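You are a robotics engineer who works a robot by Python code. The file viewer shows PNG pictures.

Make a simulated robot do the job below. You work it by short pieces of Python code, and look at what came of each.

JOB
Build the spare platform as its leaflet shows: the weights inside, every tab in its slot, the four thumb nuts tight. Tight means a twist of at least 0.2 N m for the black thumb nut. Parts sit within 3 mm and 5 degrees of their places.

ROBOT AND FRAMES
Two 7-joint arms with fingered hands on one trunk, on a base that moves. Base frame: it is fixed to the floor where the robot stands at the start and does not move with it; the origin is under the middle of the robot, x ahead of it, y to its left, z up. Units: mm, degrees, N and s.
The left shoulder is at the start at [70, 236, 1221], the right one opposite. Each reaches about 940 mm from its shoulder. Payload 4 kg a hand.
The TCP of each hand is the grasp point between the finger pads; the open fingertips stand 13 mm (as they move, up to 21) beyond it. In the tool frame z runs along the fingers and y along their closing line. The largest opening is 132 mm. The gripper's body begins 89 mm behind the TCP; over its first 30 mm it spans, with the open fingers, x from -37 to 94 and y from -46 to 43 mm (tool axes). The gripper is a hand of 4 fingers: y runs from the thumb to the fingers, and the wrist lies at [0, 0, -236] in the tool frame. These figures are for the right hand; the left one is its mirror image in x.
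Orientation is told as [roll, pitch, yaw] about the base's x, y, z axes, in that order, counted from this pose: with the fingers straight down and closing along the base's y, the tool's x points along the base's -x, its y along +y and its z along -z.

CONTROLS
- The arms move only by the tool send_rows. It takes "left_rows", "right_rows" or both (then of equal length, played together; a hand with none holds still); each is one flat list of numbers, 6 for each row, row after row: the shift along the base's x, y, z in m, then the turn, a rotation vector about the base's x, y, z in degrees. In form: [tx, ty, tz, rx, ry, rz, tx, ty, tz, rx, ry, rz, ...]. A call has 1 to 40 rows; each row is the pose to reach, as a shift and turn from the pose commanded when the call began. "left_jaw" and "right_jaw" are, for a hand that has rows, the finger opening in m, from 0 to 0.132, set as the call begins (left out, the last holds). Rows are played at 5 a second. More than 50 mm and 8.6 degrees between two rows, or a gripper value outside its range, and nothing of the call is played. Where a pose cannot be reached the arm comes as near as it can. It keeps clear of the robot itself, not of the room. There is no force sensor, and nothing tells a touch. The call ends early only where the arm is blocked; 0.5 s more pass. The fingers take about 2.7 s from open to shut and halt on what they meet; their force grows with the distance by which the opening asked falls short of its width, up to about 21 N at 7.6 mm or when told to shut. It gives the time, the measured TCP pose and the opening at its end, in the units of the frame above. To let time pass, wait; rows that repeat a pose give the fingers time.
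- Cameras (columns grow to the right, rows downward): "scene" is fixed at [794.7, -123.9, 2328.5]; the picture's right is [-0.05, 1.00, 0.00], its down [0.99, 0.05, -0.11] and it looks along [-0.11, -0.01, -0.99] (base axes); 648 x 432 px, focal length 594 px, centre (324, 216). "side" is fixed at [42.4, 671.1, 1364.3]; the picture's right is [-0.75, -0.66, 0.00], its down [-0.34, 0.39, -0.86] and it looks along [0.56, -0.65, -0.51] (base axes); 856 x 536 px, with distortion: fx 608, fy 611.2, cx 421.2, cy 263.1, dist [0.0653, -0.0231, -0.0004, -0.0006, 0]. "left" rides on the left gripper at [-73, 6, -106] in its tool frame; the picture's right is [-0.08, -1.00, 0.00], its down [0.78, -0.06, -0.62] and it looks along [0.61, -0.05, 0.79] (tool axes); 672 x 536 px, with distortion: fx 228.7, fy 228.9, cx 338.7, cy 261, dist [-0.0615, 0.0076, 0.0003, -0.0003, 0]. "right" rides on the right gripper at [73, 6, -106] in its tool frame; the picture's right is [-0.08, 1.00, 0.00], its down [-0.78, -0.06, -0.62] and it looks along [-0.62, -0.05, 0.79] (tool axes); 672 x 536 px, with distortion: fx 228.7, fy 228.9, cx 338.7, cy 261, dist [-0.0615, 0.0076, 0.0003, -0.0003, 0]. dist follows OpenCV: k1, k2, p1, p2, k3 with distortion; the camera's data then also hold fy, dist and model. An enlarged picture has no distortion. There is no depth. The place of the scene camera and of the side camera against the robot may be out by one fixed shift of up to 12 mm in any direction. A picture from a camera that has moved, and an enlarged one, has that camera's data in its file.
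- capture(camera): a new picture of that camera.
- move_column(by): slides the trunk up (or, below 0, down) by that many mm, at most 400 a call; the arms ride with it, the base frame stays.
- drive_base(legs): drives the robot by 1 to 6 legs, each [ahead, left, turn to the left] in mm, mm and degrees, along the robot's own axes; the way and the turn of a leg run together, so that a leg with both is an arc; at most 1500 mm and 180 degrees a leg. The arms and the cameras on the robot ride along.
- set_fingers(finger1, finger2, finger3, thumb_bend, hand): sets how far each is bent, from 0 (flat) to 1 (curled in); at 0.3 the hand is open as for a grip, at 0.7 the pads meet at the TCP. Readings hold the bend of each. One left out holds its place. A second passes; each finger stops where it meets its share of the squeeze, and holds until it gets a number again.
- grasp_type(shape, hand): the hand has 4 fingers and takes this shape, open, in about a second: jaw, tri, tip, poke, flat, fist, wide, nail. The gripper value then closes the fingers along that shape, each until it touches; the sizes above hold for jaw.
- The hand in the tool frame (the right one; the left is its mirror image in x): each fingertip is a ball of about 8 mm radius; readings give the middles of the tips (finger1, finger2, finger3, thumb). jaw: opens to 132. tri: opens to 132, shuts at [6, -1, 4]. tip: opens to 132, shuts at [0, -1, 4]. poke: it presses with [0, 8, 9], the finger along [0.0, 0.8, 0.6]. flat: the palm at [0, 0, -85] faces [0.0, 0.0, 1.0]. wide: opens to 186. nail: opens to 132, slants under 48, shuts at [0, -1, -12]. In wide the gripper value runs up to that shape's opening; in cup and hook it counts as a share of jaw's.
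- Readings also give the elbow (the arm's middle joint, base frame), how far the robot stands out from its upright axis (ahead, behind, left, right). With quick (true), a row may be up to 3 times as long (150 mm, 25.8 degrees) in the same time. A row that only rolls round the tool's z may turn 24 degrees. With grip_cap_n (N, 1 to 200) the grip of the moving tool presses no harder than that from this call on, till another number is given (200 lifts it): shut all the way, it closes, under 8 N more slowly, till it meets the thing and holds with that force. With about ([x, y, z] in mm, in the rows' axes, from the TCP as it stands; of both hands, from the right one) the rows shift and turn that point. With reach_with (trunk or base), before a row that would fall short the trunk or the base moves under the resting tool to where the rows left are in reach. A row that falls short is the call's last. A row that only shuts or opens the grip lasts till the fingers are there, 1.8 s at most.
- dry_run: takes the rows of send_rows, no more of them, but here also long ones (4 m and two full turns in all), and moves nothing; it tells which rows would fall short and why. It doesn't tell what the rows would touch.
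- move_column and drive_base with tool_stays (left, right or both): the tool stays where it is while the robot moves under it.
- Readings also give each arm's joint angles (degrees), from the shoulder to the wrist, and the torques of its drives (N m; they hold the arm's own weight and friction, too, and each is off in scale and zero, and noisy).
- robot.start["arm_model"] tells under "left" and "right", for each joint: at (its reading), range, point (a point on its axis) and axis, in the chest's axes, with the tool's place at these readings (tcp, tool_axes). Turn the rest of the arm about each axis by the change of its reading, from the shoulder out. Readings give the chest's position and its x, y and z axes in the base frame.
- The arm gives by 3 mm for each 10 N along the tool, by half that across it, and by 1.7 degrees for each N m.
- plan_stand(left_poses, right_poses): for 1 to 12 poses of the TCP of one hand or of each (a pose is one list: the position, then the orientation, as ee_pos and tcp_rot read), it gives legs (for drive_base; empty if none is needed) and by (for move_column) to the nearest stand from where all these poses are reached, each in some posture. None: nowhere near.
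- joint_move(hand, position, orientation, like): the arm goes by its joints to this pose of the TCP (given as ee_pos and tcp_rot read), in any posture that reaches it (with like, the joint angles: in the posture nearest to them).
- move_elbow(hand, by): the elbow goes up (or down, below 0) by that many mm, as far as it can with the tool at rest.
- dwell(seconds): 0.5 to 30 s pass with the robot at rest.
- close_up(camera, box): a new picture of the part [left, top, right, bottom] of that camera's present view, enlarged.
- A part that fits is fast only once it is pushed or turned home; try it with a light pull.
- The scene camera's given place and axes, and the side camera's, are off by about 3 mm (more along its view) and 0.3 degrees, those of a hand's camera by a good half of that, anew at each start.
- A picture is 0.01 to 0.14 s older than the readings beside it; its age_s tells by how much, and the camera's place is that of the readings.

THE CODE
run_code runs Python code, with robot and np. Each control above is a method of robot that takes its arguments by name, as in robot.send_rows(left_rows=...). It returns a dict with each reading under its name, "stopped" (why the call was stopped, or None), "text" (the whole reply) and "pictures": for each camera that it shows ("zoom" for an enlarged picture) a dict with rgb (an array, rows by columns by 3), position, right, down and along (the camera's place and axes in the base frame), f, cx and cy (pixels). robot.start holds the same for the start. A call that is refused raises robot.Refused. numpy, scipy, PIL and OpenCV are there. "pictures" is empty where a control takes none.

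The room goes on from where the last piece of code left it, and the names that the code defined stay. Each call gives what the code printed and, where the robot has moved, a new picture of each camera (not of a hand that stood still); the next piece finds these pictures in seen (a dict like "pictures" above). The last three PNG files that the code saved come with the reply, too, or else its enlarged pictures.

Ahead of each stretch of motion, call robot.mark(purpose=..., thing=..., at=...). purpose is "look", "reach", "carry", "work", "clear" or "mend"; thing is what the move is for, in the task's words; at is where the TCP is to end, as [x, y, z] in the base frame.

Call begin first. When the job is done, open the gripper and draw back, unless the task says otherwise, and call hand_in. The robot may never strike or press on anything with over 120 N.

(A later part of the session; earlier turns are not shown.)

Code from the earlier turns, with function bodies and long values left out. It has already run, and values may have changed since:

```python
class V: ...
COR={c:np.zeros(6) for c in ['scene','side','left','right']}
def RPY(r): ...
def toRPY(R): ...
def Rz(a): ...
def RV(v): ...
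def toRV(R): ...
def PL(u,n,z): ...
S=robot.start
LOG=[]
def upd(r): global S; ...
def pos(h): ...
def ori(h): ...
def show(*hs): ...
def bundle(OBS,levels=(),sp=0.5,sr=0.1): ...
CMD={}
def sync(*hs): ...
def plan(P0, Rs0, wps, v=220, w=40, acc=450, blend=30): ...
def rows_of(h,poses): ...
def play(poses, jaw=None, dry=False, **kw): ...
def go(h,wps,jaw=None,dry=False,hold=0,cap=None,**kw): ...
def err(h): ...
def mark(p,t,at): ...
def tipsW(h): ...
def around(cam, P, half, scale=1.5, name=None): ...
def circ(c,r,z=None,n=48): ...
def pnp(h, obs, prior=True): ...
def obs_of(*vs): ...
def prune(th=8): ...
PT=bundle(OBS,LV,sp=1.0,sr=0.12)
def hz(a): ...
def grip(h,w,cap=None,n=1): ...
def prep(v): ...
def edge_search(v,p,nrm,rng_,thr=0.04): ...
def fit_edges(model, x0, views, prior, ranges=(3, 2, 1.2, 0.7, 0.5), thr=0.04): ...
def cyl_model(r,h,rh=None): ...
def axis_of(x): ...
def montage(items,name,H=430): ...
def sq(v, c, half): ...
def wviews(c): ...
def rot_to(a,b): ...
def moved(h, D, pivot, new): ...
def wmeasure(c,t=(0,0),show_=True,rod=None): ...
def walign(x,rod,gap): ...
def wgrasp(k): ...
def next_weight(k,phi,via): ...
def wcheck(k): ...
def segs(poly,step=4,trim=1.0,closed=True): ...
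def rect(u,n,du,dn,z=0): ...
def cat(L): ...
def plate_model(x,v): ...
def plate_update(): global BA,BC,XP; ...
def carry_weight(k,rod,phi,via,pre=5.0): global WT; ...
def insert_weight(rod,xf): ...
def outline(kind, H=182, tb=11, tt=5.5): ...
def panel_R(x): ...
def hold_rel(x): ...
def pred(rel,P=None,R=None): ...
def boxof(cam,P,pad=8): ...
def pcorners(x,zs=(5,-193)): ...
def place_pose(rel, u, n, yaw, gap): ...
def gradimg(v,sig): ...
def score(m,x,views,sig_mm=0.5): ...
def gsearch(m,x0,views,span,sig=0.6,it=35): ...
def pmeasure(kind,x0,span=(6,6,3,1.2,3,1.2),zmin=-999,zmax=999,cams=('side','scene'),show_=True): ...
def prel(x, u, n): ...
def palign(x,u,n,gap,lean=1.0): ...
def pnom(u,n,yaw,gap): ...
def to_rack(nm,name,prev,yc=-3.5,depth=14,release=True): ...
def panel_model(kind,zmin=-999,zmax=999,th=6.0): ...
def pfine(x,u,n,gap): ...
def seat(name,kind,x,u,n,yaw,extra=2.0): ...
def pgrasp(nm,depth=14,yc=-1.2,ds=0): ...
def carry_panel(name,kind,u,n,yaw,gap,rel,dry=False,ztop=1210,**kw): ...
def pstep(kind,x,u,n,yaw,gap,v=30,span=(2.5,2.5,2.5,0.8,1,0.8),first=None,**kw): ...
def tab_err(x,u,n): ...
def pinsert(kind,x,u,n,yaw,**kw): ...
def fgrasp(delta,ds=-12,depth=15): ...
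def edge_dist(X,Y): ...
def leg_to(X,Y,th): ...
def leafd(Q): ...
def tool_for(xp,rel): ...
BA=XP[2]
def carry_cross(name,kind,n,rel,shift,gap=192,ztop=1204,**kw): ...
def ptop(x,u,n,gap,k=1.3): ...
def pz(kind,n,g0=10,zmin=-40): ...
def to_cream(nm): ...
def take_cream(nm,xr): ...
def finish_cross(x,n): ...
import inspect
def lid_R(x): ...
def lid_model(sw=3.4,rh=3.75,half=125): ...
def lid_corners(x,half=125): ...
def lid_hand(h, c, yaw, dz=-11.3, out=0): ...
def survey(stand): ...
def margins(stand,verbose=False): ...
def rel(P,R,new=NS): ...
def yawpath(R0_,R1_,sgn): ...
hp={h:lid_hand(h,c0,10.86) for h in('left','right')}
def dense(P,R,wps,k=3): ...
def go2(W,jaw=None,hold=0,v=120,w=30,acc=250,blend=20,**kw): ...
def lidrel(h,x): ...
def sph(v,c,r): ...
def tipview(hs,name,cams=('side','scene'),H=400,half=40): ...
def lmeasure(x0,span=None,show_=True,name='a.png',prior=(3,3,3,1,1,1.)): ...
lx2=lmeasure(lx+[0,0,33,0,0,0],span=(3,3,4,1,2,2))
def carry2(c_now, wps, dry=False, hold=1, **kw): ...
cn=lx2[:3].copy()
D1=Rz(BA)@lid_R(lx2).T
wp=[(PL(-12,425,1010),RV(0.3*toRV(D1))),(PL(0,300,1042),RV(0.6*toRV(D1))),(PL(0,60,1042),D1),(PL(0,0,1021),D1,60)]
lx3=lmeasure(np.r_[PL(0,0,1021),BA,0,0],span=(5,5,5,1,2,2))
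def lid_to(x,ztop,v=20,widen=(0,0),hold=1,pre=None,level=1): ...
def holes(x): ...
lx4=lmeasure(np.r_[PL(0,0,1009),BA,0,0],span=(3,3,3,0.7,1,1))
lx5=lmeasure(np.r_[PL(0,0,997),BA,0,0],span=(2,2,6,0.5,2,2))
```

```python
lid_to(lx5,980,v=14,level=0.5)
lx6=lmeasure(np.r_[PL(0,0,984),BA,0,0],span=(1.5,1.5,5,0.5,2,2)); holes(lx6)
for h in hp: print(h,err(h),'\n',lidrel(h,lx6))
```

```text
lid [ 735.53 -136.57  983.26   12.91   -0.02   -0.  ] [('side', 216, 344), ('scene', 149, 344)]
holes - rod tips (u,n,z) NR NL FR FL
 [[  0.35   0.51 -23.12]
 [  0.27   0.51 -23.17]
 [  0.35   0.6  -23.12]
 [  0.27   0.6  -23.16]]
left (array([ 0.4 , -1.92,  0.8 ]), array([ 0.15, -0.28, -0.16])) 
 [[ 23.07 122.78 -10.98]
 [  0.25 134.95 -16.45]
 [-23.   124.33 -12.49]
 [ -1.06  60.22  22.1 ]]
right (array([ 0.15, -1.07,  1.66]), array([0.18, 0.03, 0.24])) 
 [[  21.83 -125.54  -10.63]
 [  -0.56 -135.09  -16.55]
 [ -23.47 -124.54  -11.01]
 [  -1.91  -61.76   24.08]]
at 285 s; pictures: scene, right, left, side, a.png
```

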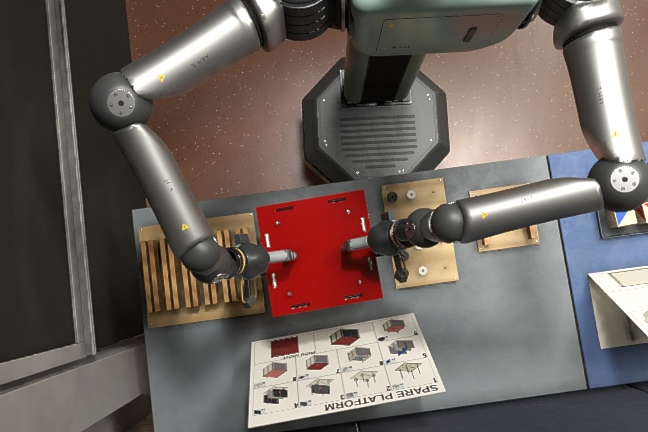

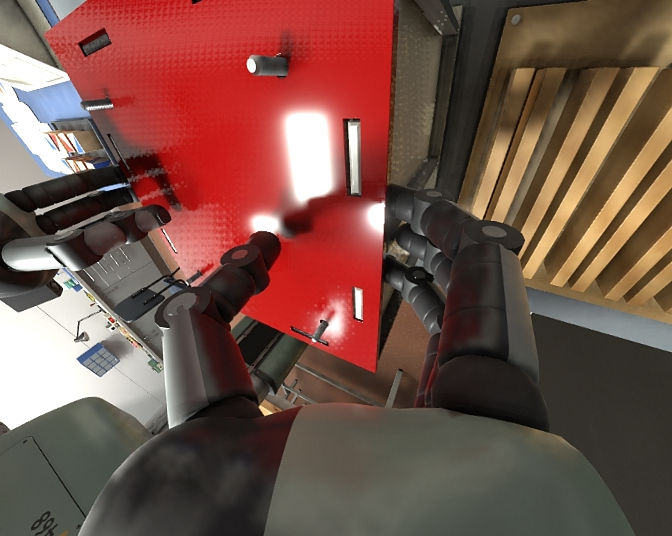

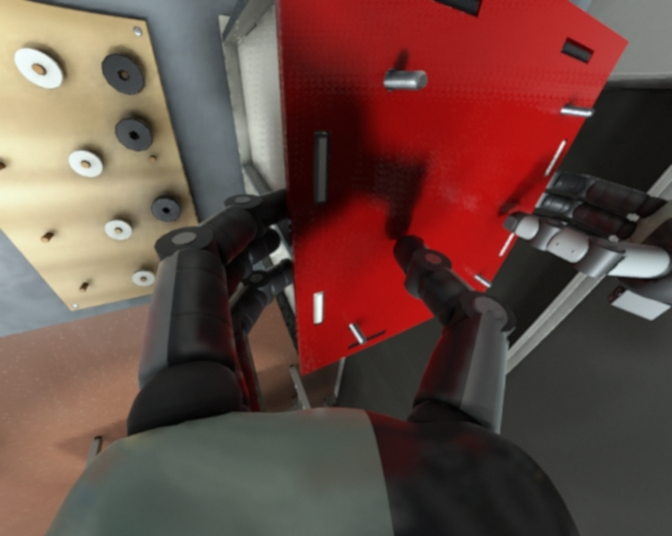

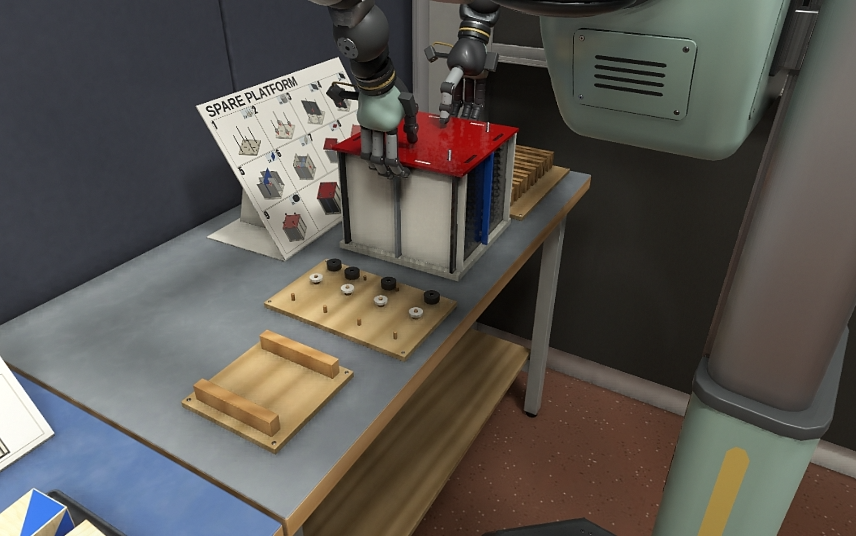

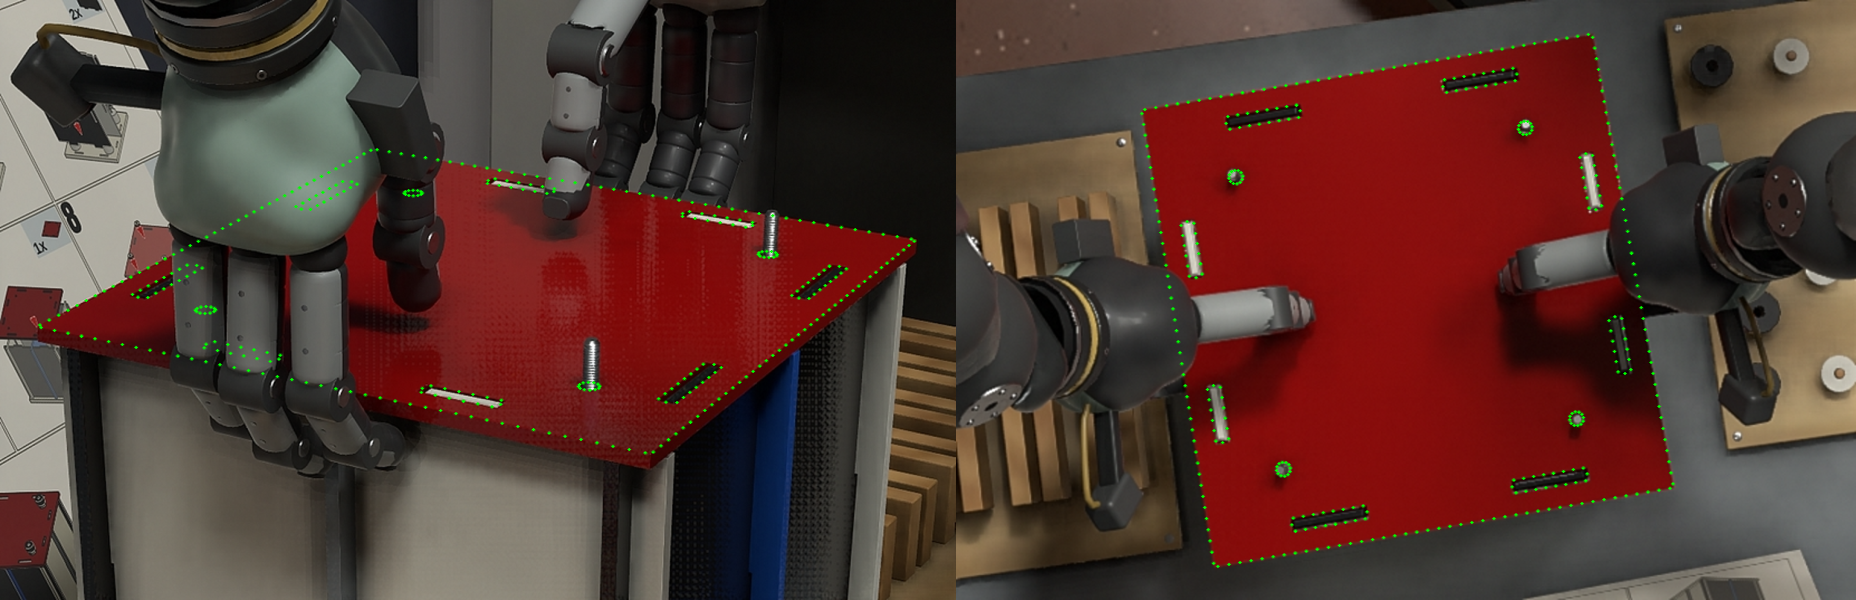

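```python
enB=hz(BA+90); euB=hz(BA); ZL=983.2
mark('clear','red lid',[600,410,1010])
PLf,RLf=CMD['left']; PR,RR=CMD['right']
WZ=804.6; TY=10.8
wt=lambda k,z: np.r_[PT[k][:2],z]
go2({'left':[(PLf+enB*24,RLf)],'right':[(PR-enB*24,RR)]},v=50,acc=200)
for h in hp: print(h,lidrel(h,lx6)[:,1])
mark('reach','washer',wt('pg4',WZ))
PLf,RLf=CMD['left']; PR,RR=CMD['right']
wL=[(PLf+enB*25+[0,0,40],RLf),(np.array([600,410,1010.]),RLf)]
wR=[(PR+[0,0,65],RR),(PL(0,-20,1065),RPY([-8,0,125])),(np.array([745,70,1050.]),RPY([0,0,50])),(wt('pg4',990),RPY([0,0,22])),(wt('pg4',WZ+32),RPY([0,0,TY]))]
pL=plan(PLf,RLf,wL,v=170,w=38,acc=300,blend=30); pR=plan(PR,RR,wR,v=150,w=40,acc=300,blend=40); print(len(pL),len(pR))
for i in range(0,len(pR),3): print(np.round(pL[min(i,len(pL)-1)][0]),np.round(pR[i][0]),np.round(toRPY(pR[i][1])))
play({'left':pL,'right':pR},dry=True)
for L_ in LOG:
    if 'left_bend' in L_ and L_['left_bend'][2]<0.4 and L_['left_bend'][1]>0.4: print(L_['time'],L_['left_gripper_width'],L_['left_fingertips'],L_['left_bend'])
    if L_['time']>60: break
```

```text
left [146.23 158.36 147.7   83.63]
right [-148.58 -158.12 -147.58  -84.79]
17 32
[706. -11. 988.] [ 762. -258.  988.] [ -27.    1. -167.]
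[ 693.   45. 1022.] [ 761. -251. 1047.] [ -26.    0. -172.]
[ 669.  140. 1019.] [ 753. -218. 1054.] [-20.  -2. 166.]
[ 644.  235. 1016.] [ 746. -184. 1060.] [-13.  -2. 143.]
[ 620.  330. 1013.] [ 740. -141. 1064.] [ -8.  -0. 120.]
[ 601.  405. 1010.] [ 742.  -71. 1059.] [-5. -1. 97.]
[ 600.  410. 1010.] [ 743.   -0. 1055.] [-2. -1. 73.]
[ 600.  410. 1010.] [ 746.   68. 1045.] [-0. -0. 50.]
[ 600.  410. 1010.] [756. 118. 997.] [ 0.  0. 27.]
[ 600.  410. 1010.] [759. 129. 917.] [ 0.  0. 17.]
[ 600.  410. 1010.] [759. 129. 842.] [ 0.  0. 11.]
every row is in reach
left fingertips at the last pose, as now bent (base frame): [[619.0, 436.0, 992.0], [594.0, 442.0, 987.0], [574.0, 427.0, 991.0], [610.0, 370.0, 1026.0]]
right fingertips at the last pose, as now bent (base frame): [[731.0, 154.0, 832.0], [752.0, 169.0, 832.0], [777.0, 161.0, 832.0], [767.0, 86.0, 833.0]]
18.0 53.7 [[-22.9, 34.1, 4.6], [-0.1, 33.3, 5.7], [22.7, 100.5, -10.9], [-0.3, -36.5, 4.2]] [0.54, 0.54, 0.01, 0.53]
19.4 53.7 [[-22.9, 34.1, 4.6], [-0.1, 33.3, 5.7], [22.7, 100.5, -10.9], [-0.3, -36.5, 4.2]] [0.54, 0.54, 0.01, 0.53]
20.7 36.5 [[-22.7, 25.1, 3.9], [0.4, 27.4, 4.6], [22.6, 95.8, -7.5], [0.2, -26.3, 2.5]] [0.6, 0.58, 0.06, 0.59]
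25.7 34.3 [[-22.2, 22.5, 4.5], [-0.1, 26.7, 6.6], [22.2, 78.1, 3.0], [-0.6, -24.5, 3.1]] [0.62, 0.58, 0.26, 0.6]
27.0 34.6 [[-22.2, 22.5, 4.5], [-0.1, 26.7, 6.6], [23.1, 77.5, 3.3], [-0.6, -24.5, 3.1]] [0.62, 0.58, 0.26, 0.6]
29.2 33.8 [[-22.2, 22.5, 4.5], [-0.1, 26.7, 6.6], [23.8, 76.7, 3.3], [-0.6, -24.5, 3.1]] [0.62, 0.58, 0.27, 0.6]
31.4 33.5 [[-22.2, 22.5, 4.5], [-0.1, 26.7, 6.6], [23.8, 76.7, 3.3], [-0.6, -24.5, 3.1]] [0.62, 0.58, 0.27, 0.6]
33.1 53.5 [[-23.7, 33.7, 5.3], [-0.3, 34.8, 6.0], [23.0, 99.1, -9.5], [-0.2, -36.4, 3.5]] [0.54, 0.54, 0.04, 0.54]
38.8 53.5 [[-23.7, 33.7, 5.3], [-0.3, 34.8, 6.0], [23.9, 102.8, -12.1], [-0.2, -36.4, 3.5]] [0.54, 0.54, 0.01, 0.54]
39.7 53.7 [[-23.7, 33.7, 5.3], [-0.3, 34.8, 6.0], [23.9, 102.8, -12.1], [-0.2, -36.4, 3.5]] [0.54, 0.54, 0.01, 0.54]
41.8 35.7 [[-23.2, 23.0, 5.2], [-0.2, 24.8, 4.8], [23.4, 101.5, -12.1], [0.1, -28.8, 2.8]] [0.61, 0.6, 0.02, 0.58]
46.5 34.8 [[-23.3, 21.8, 5.5], [-0.2, 24.8, 4.8], [22.8, 82.1, 2.0], [-0.6, -27.5, 3.2]] [0.62, 0.6, 0.22, 0.59]
47.7 34.8 [[-23.3, 21.8, 5.5], [-0.2, 24.8, 4.8], [22.8, 82.1, 2.0], [-0.6, -27.5, 3.2]] [0.62, 0.6, 0.22, 0.59]
48.9 34.3 [[-23.3, 21.8, 5.5], [-0.2, 24.8, 4.8], [22.8, 79.6, 3.8], [-0.6, -27.5, 3.2]] [0.62, 0.6, 0.26, 0.59]
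51.6 34.2 [[-23.3, 21.8, 5.5], [0.4, 23.8, 4.6], [22.8, 79.6, 3.8], [-0.6, -27.5, 3.2]] [0.62, 0.6, 0.26, 0.59]
53.2 54.4 [[-23.0, 35.0, 4.7], [0.8, 34.8, 4.6], [23.3, 102.0, -11.2], [-0.6, -36.3, 2.5]] [0.54, 0.54, 0.02, 0.53]
58.9 54.4 [[-23.0, 35.0, 4.7], [0.8, 34.8, 4.6], [23.3, 102.0, -11.2], [-0.6, -36.3, 2.5]] [0.54, 0.54, 0.01, 0.53]
59.8 54.6 [[-23.0, 35.0, 4.7], [0.8, 34.8, 4.6], [23.3, 102.0, -11.2], [-0.6, -36.3, 2.5]] [0.54, 0.54, 0.01, 0.53]
61.7 36.8 [[-23.1, 19.8, 5.6], [0.2, 28.4, 4.8], [23.3, 102.0, -11.2], [-0.4, -31.7, 4.0]] [0.62, 0.58, 0.01, 0.57]
at 286 s; pictures: scene, right, left, side
```

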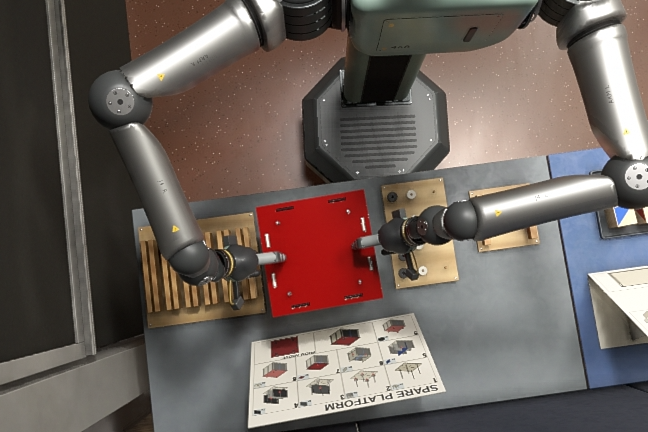

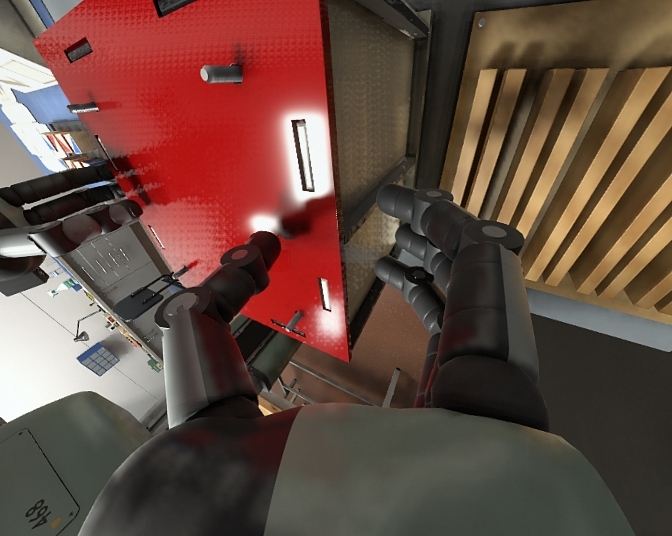

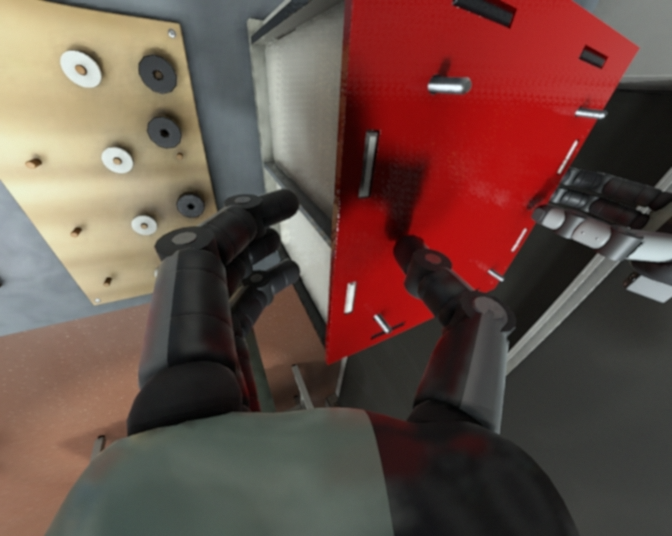

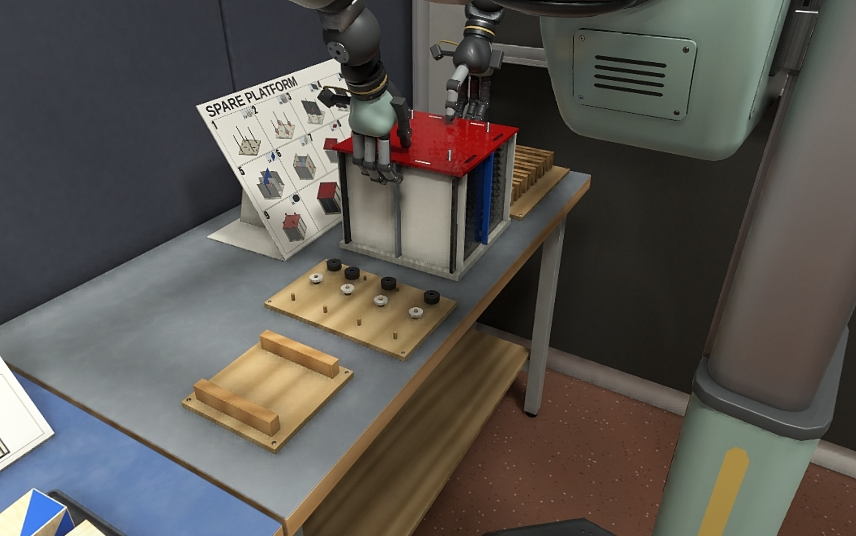

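```python
upd(robot.grasp_type(shape='tip',hand='right'))
r=play({'left':pL,'right':pR+[pR[-1]]},jaw={'right':32}); show('left','right'); print(err('right'))
wm=cyl_model(11,4,3.4)
def hview(c,half=22): return around('right',c,half*229/np.linalg.norm(pos('right')+ori('right')@[73,6,-106]-c),1)
vh=hview(wt('pg4',800.5),45); vs=around('side',wt('pg4',815),45,1)
montage([(v_,[(wm(np.r_[wt('pg4',800.5),0,0],v_)[0],(0,255,0))]+[(sph(v_,t,8),(255,255,0)) for t in tipsW('right')]) for v_ in(vh,vs)],'a.png',H=560)
```

```text
t 294.0 stopped None base [220.1, 36.4, 6.2] chest [222.5, 39.5, 1343.5]
  left [600.7, 408.5, 1011.0] [-27.0, -1.0, 12.7] w 60.5 q [103.4, 84.1, -113.4, 117.9, -62.0, 16.3, -138.4] elb [293.2, 625.7, 1348.5] 
    tips [[-23.0, 28.6, 5.5], [0.0, 41.6, 4.5], [23.1, 30.0, 5.4], [0.1, -42.5, 3.9]] [0.57, 0.5, 0.57, 0.5]
  right [757.4, 128.6, 837.2] [-0.5, 0.1, 10.8] w 32.3 q [82.3, -4.6, -118.5, 61.9, -61.9, 5.5, 65.2] elb [644.0, -98.4, 1282.1] 
    tips [[22.6, 100.8, -9.7], [-0.2, 23.6, 4.7], [-23.3, 99.3, -10.6], [-0.1, -26.0, 3.0]] [0.02, 0.61, 0.03, 0.6]
(array([-1.68, -0.53,  0.6 ]), array([-0.51,  0.  ,  0.  ]))
at 294 s; pictures: scene, right, left, side, a.png
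```

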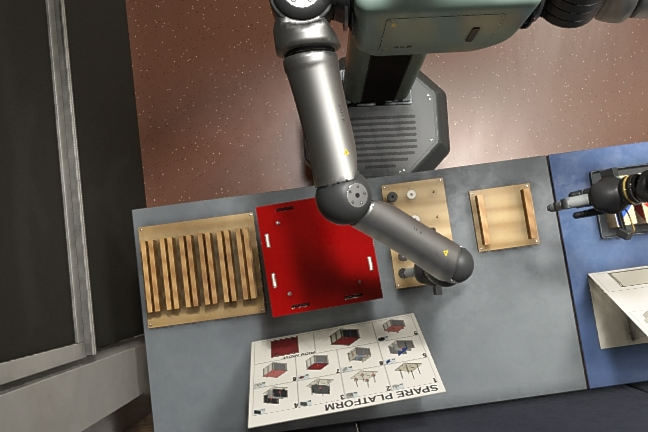

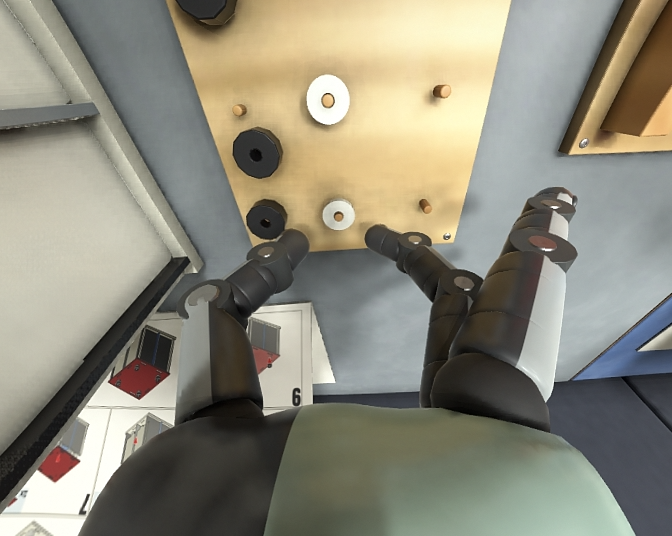

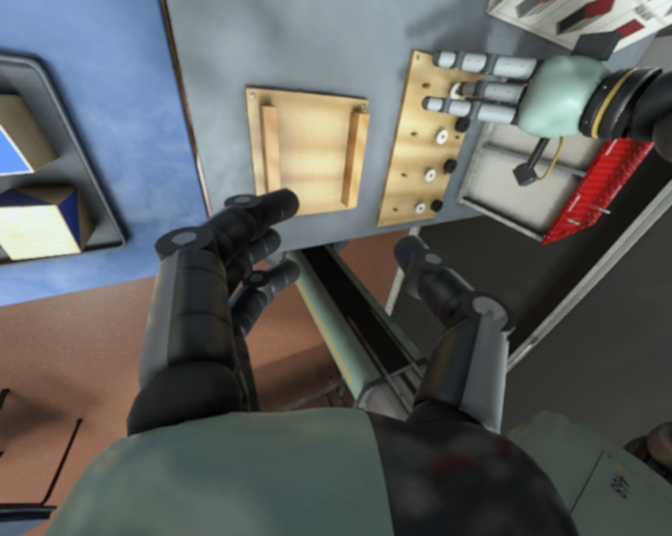

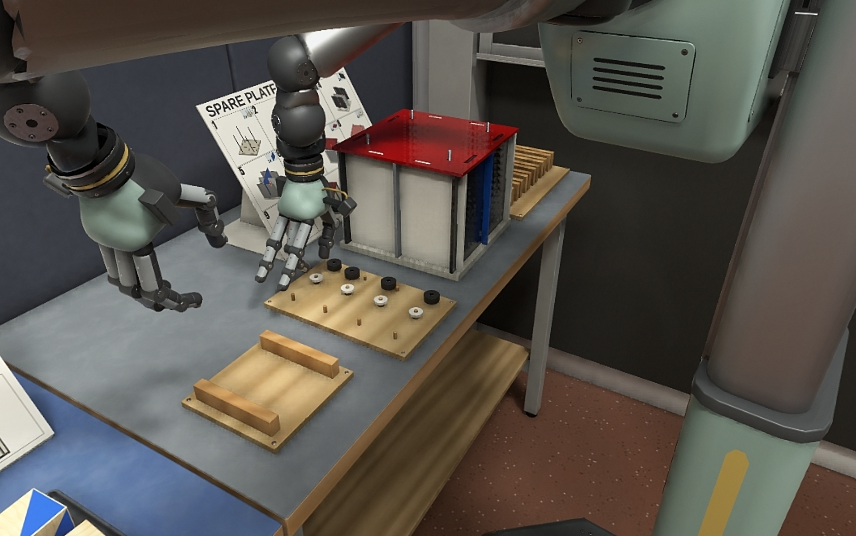

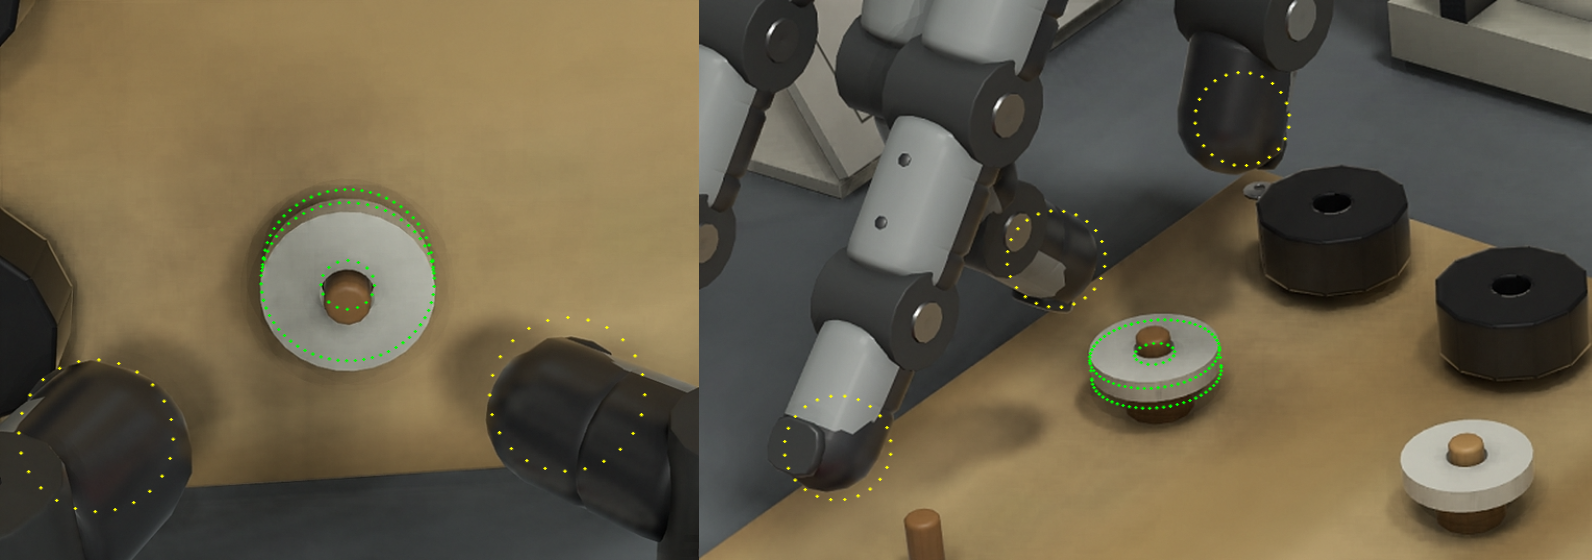

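```python
WP={}; it=[]
for k in('pg1','pg2','pg3','pg4'):
    c=wt(k,801.3); vs_=[around('side',c,16,1),around('scene',c,14,1)]
    use=vs_ if k in('pg1','pg2') else vs_[:1]
    x,info=fit_edges(cyl_model(11,4),np.r_[c,0,0],use,np.array([1,1,2,.01,.01]) if len(use)==2 else np.array([.4,.4,2,.01,.01]),ranges=(1.5,1,0.6)); WP[k]=x[:3]; print(k,x,x[:2]-PT[k][:2],info)
    it+=[(v_,[(wm(x,v_)[0],(0,255,0))]) for v_ in vs_]
montage(it[:4],'a.png',H=300); montage(it[4:],'b.png',H=300)
v=around('side',wt('n1',800),14,1,'c.png')
```

```text
pg1 [564.2   92.02 802.25   0.    -0.  ] [0.18 0.24] [('side', 95, 96), ('scene', 59, 60)]
pg2 [629.04 104.46 802.2    0.    -0.  ] [-0.06  0.22] [('side', 94, 96), ('scene', 36, 60)]
pg3 [694.19 116.64 801.88   0.    -0.  ] [ 0.15 -0.05] [('side', 95, 96)]
pg4 [759.16 129.09 801.79   0.    -0.  ] [ 0.08 -0.04] [('side', 94, 96)]
at 294 s; pictures: a.png, b.png, c.png
```

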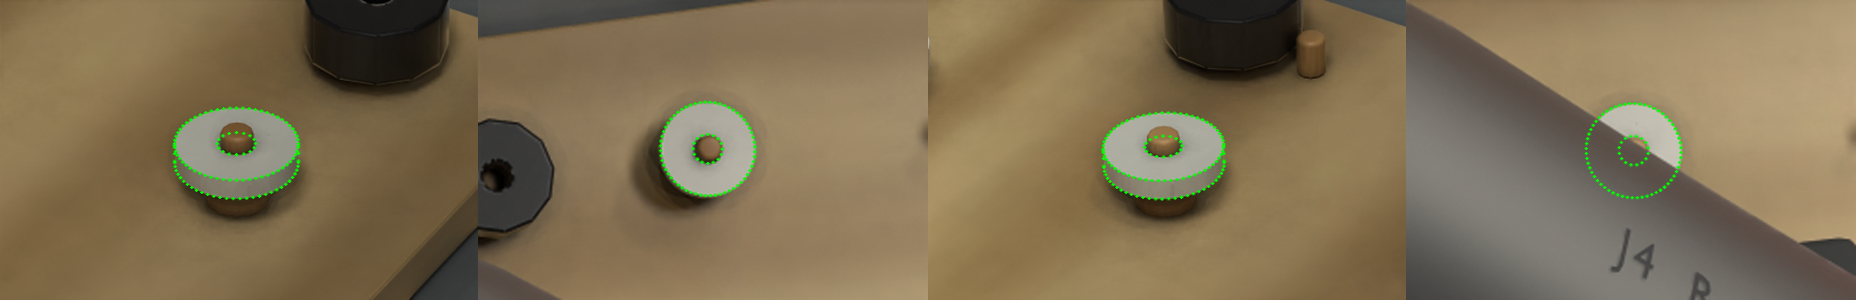

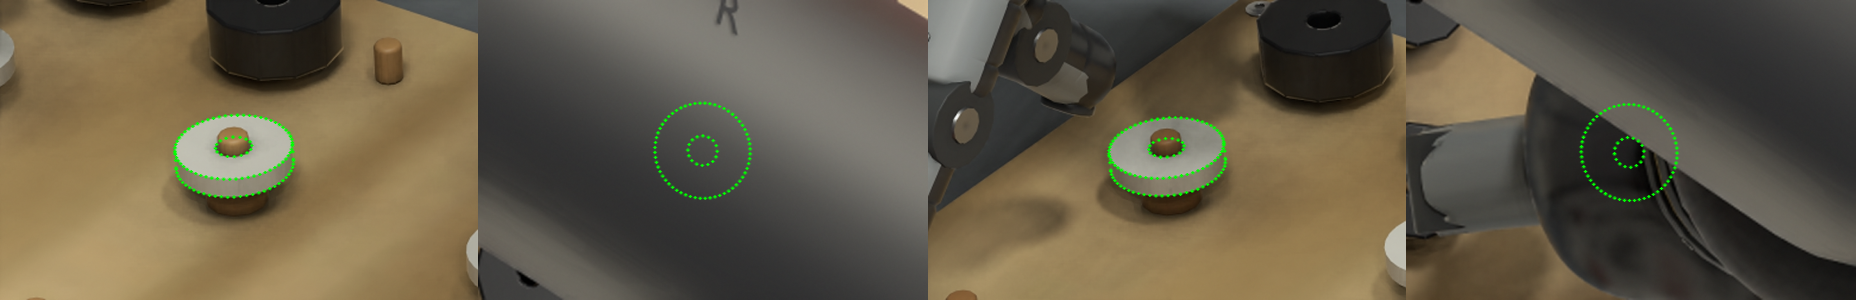

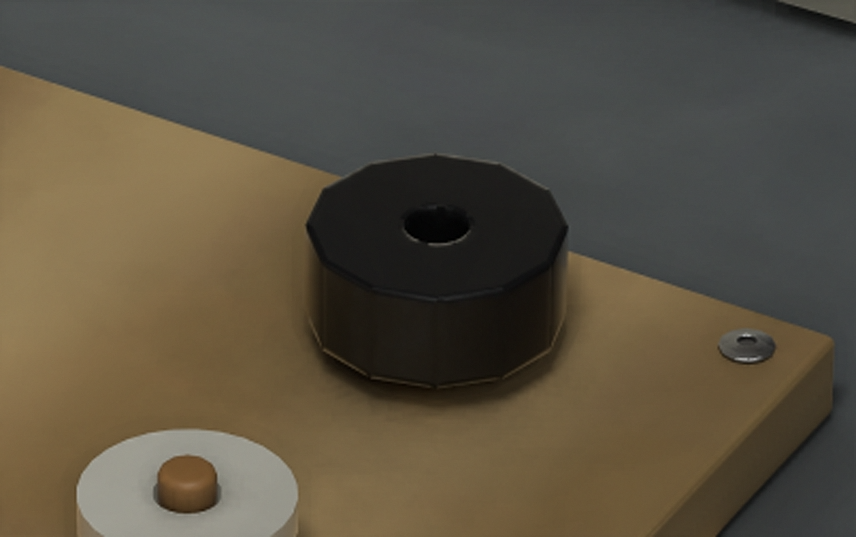

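```python
def aim(P,R,h='right',k=1.0,rot=True):
    e,er=err(h); return np.array(P,float)-k*e,(RV(-k*er*[1,1,0])@R if rot else R)
Rt=RPY([0,0,TY]); T=aim(np.r_[WP['pg4'][:2],804.6],Rt)
go('right',[(T[0]+[0,0,14],T[1],50),(*T,35)],acc=200,blend=4,hold=1); e=pos('right')-np.r_[WP['pg4'][:2],804.6]; print(e)
if np.abs(e).max()<1.5:
    grip('right',0,cap=8,n=2); show('right')
c=WP['pg4']; vh=hview(c,30); vs=around('side',c+[0,0,8],30,1)
montage([(v_,[(wm(np.r_[c,0,0],v_)[0],(0,255,0))]+[(sph(v_,t,8),(255,255,0)) for t in tipsW('right')]) for v_ in(vh,vs)],'a.png',H=560)
```

```text
[ 2.14 -0.29 -0.1 ]
at 295 s; pictures: scene, right, side, a.png
```

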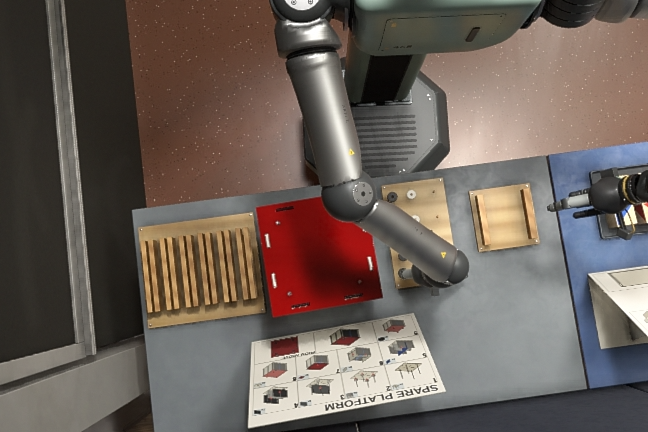

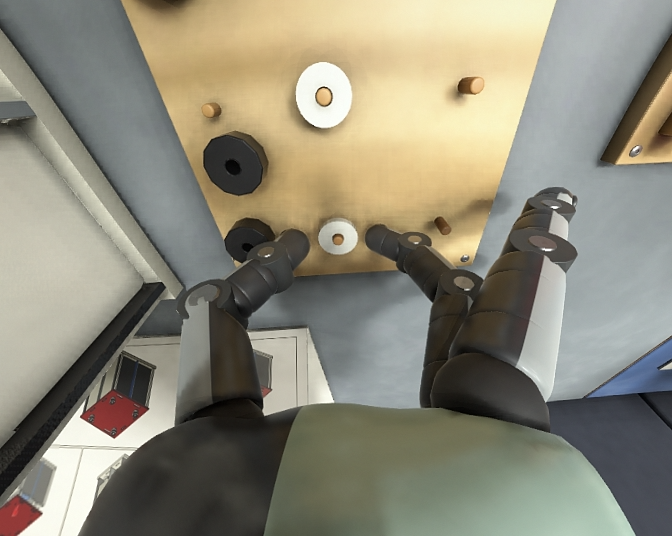

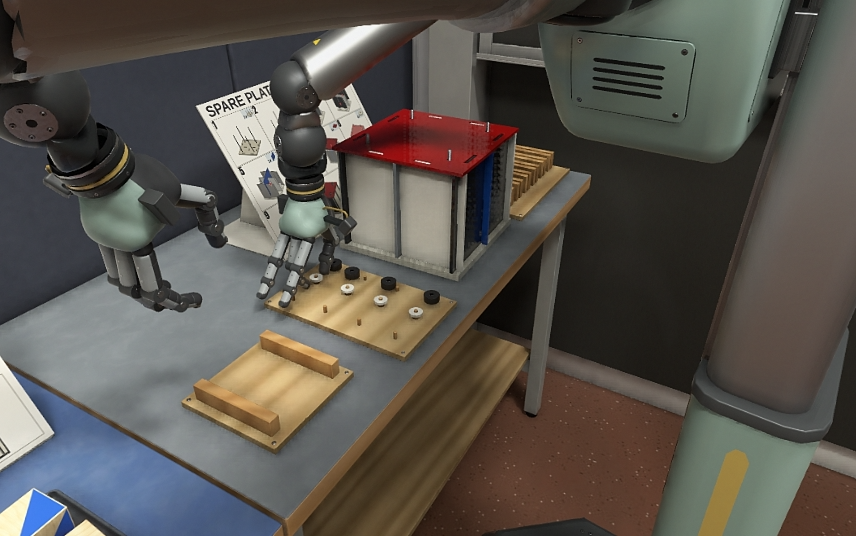

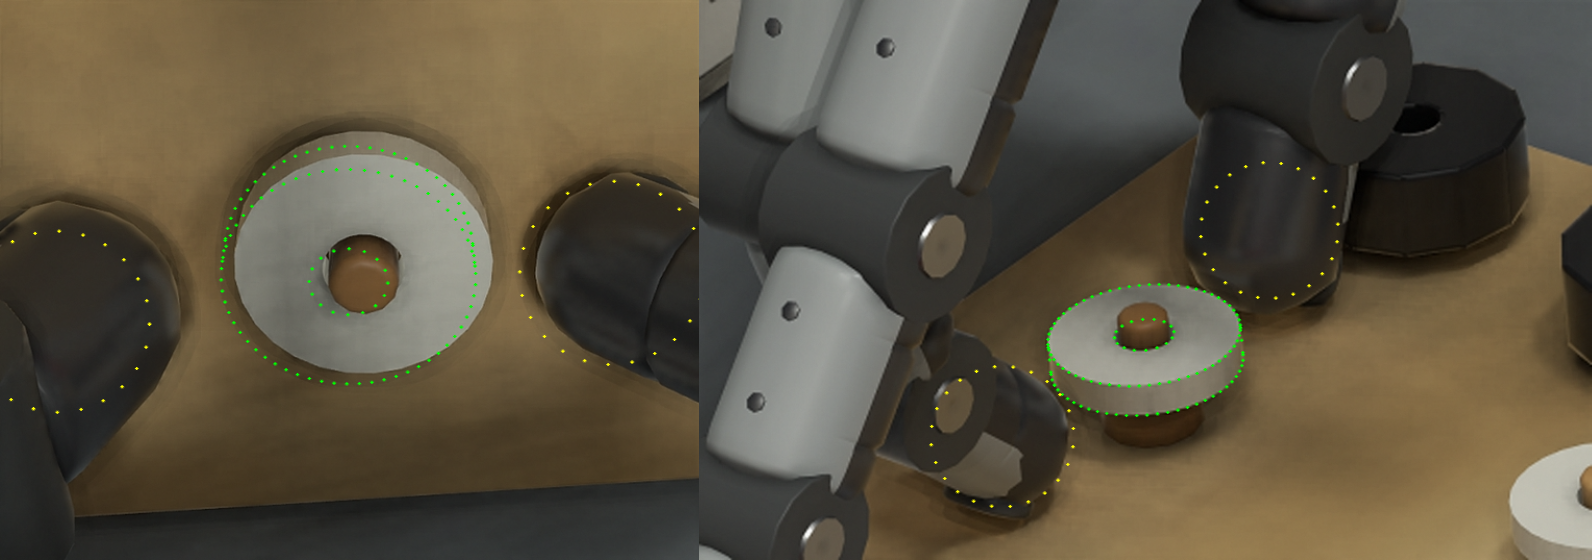

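```python
print(S['time'],pos('right'),S['chest position'])
for i in range(3):
    r=robot.capture(camera='right'); print(r['time'],r.get('right_ee_pos'),r.get('right_tcp_rot'),r.get('chest position'),r['pictures']['right']['position'],r['pictures']['right'].get('age_s'))
print(list(r.keys())); print(CMD['right'][0]); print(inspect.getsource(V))
```

```text
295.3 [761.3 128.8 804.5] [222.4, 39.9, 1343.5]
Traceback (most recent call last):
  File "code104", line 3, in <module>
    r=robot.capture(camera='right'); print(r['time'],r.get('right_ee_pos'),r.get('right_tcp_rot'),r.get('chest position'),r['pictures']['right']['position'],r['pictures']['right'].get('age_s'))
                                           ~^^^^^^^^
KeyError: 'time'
at 295 s; pictures: none, as the robot has not moved
```

```python
r=robot.capture(camera='right'); print(r.keys()); print(r['text']); p=r['pictures']['right']; print({k:v for k,v in p.items() if k!='rgb'})
print(pos('right')+ori('right')@[73,6,-106], CMD['right'][0], S['right_tcp_rot'])
print(vh.pose()); print(COR)
```

```text
dict_keys(['stopped', 'text', 'taken', 'pictures'])
taken
{'position': array([687.4, 123.3, 911. ]), 'right': array([-0.11,  0.99,  0.  ]), 'down': array([0.78, 0.09, 0.62]), 'along': array([ 0.61,  0.07, -0.79]), 'f': 228.7, 'cx': 338.7, 'cy': 261.0, 'fy': 228.9, 'dist': array([-0.06,  0.01,  0.  , -0.  ,  0.  ]), 'model': 'radial', 'age_s': 0.1}
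[688.47 121.01 910.5 ] [760.84 129.62 804.  ] [0.0, 0.0, 10.8]
(array([688.5 , 123.14, 910.6 ]), array([[-0.11,  0.78,  0.61],
       [ 0.99,  0.08,  0.07],
       [ 0.  ,  0.62, -0.79]]))
{'scene': array([ 3.24,  2.71,  4.62, -0.05, -0.05, -0.11]), 'side': array([-3.39,  5.19,  4.07, -0.06,  0.03, -0.19]), 'left': array([ 1.14,  0.35, -1.27,  0.1 , -0.14, -0.01]), 'right': array([-0.28,  0.6 ,  0.98, -0.11, -0.11,  0.11])}
at 295 s; pictures: none, as the robot has not moved
```

```python
MC=np.array([73,6,-106.]); MR=np.array([[-0.08,1.00,0.0],[-0.78,-0.06,-0.62],[-0.62,-0.05,0.79]]).T; u_,_,vt_=np.linalg.svd(MR); MR=u_@vt_
def hview(c,half=22):
    # hand camera zoom, posed from the arm reading and the fixed mount
    p=robot.capture(camera='right')['pictures']['right']; m=V(p,'right')
    v=around('right',c,half*229/np.linalg.norm(pos('right')+ori('right')@MC-c),1)
    v.R0=ori('right')@MR@m.R0.T@v.R0; v.C0=pos('right')+ori('right')@MC; v.cam='hand'
    return v
COR['hand']=np.zeros(6)
vh=hview(c,30); x,info=fit_edges(cyl_model(11,4),np.r_[c,0,0],[vh],np.array([3,3,.01,.01,.01]),ranges=(3,2,1,0.6)); print('hand cam sees washer at',x[:3]-c,info)
T=aim(np.r_[WP['pg4'][:2],804.6],Rt)
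play({'right':[T]*3},jaw={'right':0},grip_cap_n=8); show('right'); print(pos('right')-c)
vh=hview(c,30); vs=around('side',c+[0,0,8],30,1)
x,info=fit_edges(cyl_model(11,4),np.r_[c,0,0],[vh],np.array([3,3,.01,.01,.01]),ranges=(3,2,1,0.6)); print('hand cam sees washer at',x[:3]-c,info)
montage([(v_,[(wm(np.r_[c,0,0],v_)[0],(0,255,0))]+[(sph(v_,t,8),(255,255,0)) for t in tipsW('right')]) for v_ in(vh,vs)],'a.png',H=560)
```

```text
hand cam sees washer at [-1.22 -0.88  0.  ] [('hand', 96, 96)]
t 296.4 stopped None base [220.1, 36.4, 6.2] chest [222.3, 39.8, 1343.5]
  right [759.4, 128.5, 804.4] [0.1, 0.1, 10.7] w 20.7 q [78.4, -6.2, -120.2, 56.5, -59.3, 5.4, 62.7] elb [637.3, -89.1, 1261.2] 
    tips [[22.4, 99.0, -9.0], [0.0, 17.4, 4.9], [-22.8, 102.1, -11.9], [-0.6, -18.6, 3.3]] [0.03, 0.65, 0.02, 0.64]
[ 0.24 -0.59  2.61]
hand cam sees washer at [-0.98 -1.39  0.  ] [('hand', 92, 96)]
at 296 s; pictures: scene, right, side, a.png
```

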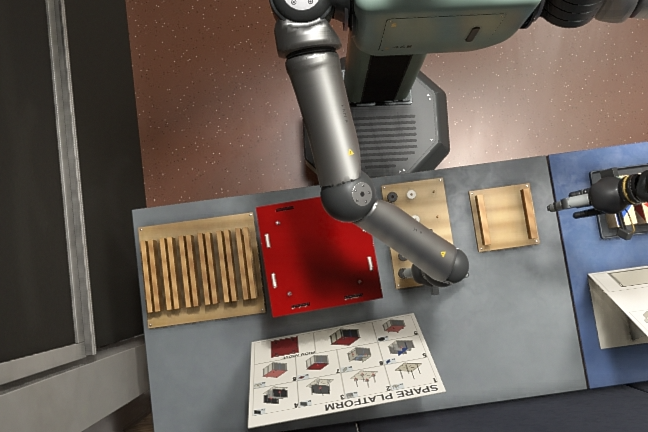

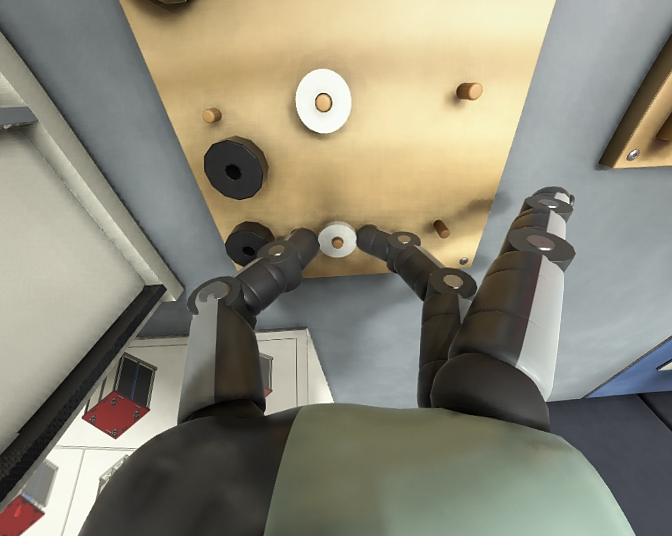

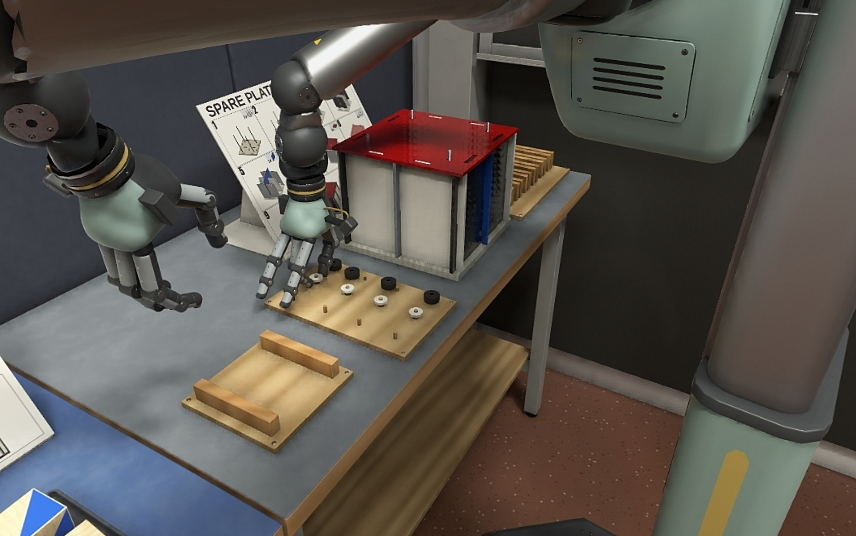

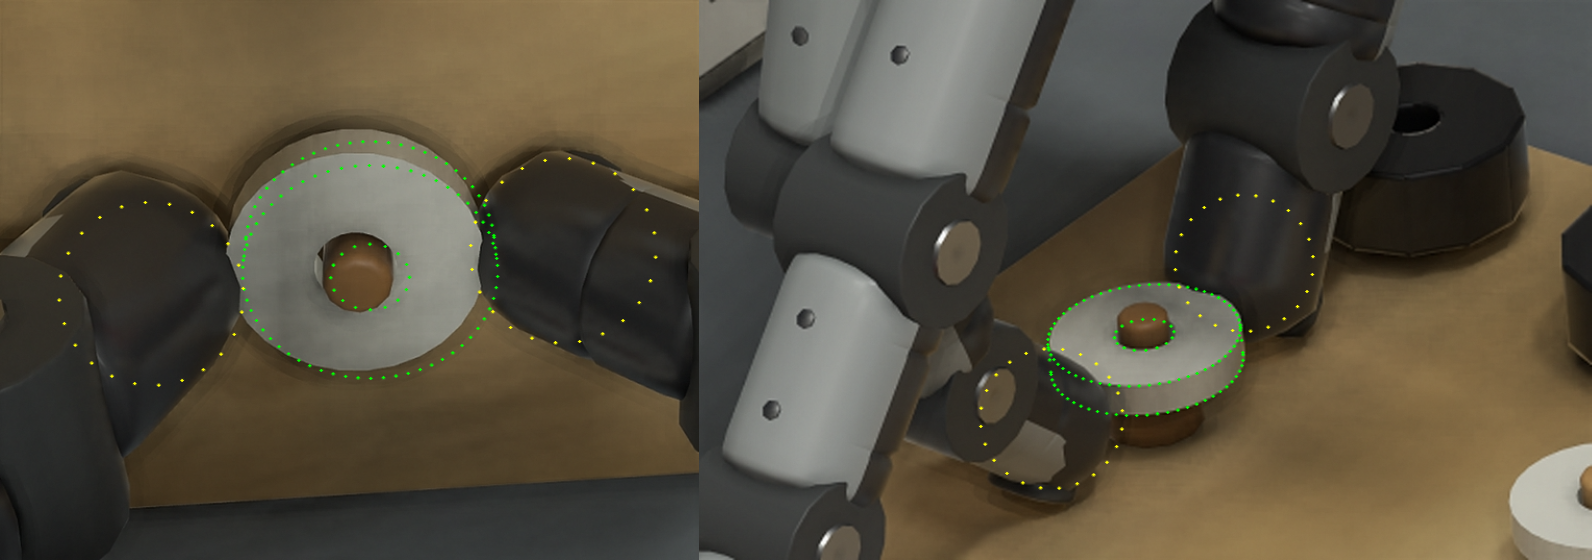

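```python
RT={'NR':PL(-80,-80,1000.4),'NL':PL(-80,80,1000.4),'FR':PL(80,-80,1000.4),'FL':PL(80,80,1000.4)}
for k in RT: RT[k]=np.r_[PT['rod'+k][:2],1000.4]
Rw=RPY([0,0,0])
def carry_to_rod(rod,zt,R1,z_up=1035):
    P,R=CMD['right']; T=np.r_[RT[rod][:2],zt]; d=T-P; d[2]=0; d/=np.linalg.norm(d)
    return go('right',[(P+[0,0,14],R,30),(np.r_[(P+d*25)[:2],z_up],R),(np.r_[T[:2],z_up],R1),(T,R1,50)],v=170,acc=280,blend=35,hold=2)
def washer_fit(rod,c0,name='a.png'):
    # washer in the side and hand cameras; the hand camera is re-aimed on the rod where it comes through the lid
    vh=hview(c0-[0,0,9],30); vs=around('side',c0-[0,0,9],17,1)
    return vh,vs
mark('carry','washer',np.r_[RT['FR'][:2],996])
carry_to_rod('FR',1012,Rw); show('right'); print(err('right'))
c=pos('right')-[0,0,2.6]; vh,vs=washer_fit('FR',c)
def rodpts(v,rod,z0=983.2):
    t=np.linspace(0,2*np.pi,16,endpoint=False); C=RT[rod]; d=v.pose()[0]-C; e=np.cross([0,0,1.],d); e/=np.linalg.norm(e)
    return np.vstack([np.c_[C[0]+3*np.cos(t),C[1]+3*np.sin(t),z0+0*t]]+[[np.r_[(C+s*3*e)[:2],z] for z in np.linspace(z0,999.4,8)] for s in(-1,1)]+[[C]])
montage([(v_,[(wm(np.r_[c,0,0],v_)[0],(0,255,0)),(rodpts(v_,'FR'),(0,255,255))]) for v_ in(vh,vs)],'a.png',H=560)
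```

```text
t 301.6 stopped None base [220.1, 36.4, 6.2] chest [222.0, 37.0, 1343.7]
  right [832.5, -200.0, 1013.7] [-0.3, -0.1, 0.1] w 20.0 q [109.1, 39.1, -125.2, 87.7, -67.7, 15.3, 53.1] elb [610.3, -356.6, 1421.2] 
    tips [[23.4, 93.9, -5.1], [0.4, 16.5, 4.9], [-22.8, 88.6, -0.8], [-0.6, -18.6, 3.3]] [0.09, 0.65, 0.16, 0.63]
(array([ 1.39, -2.65,  1.7 ]), array([-0.3, -0.1,  0.1]))
at 302 s; pictures: scene, right, side, a.png
```

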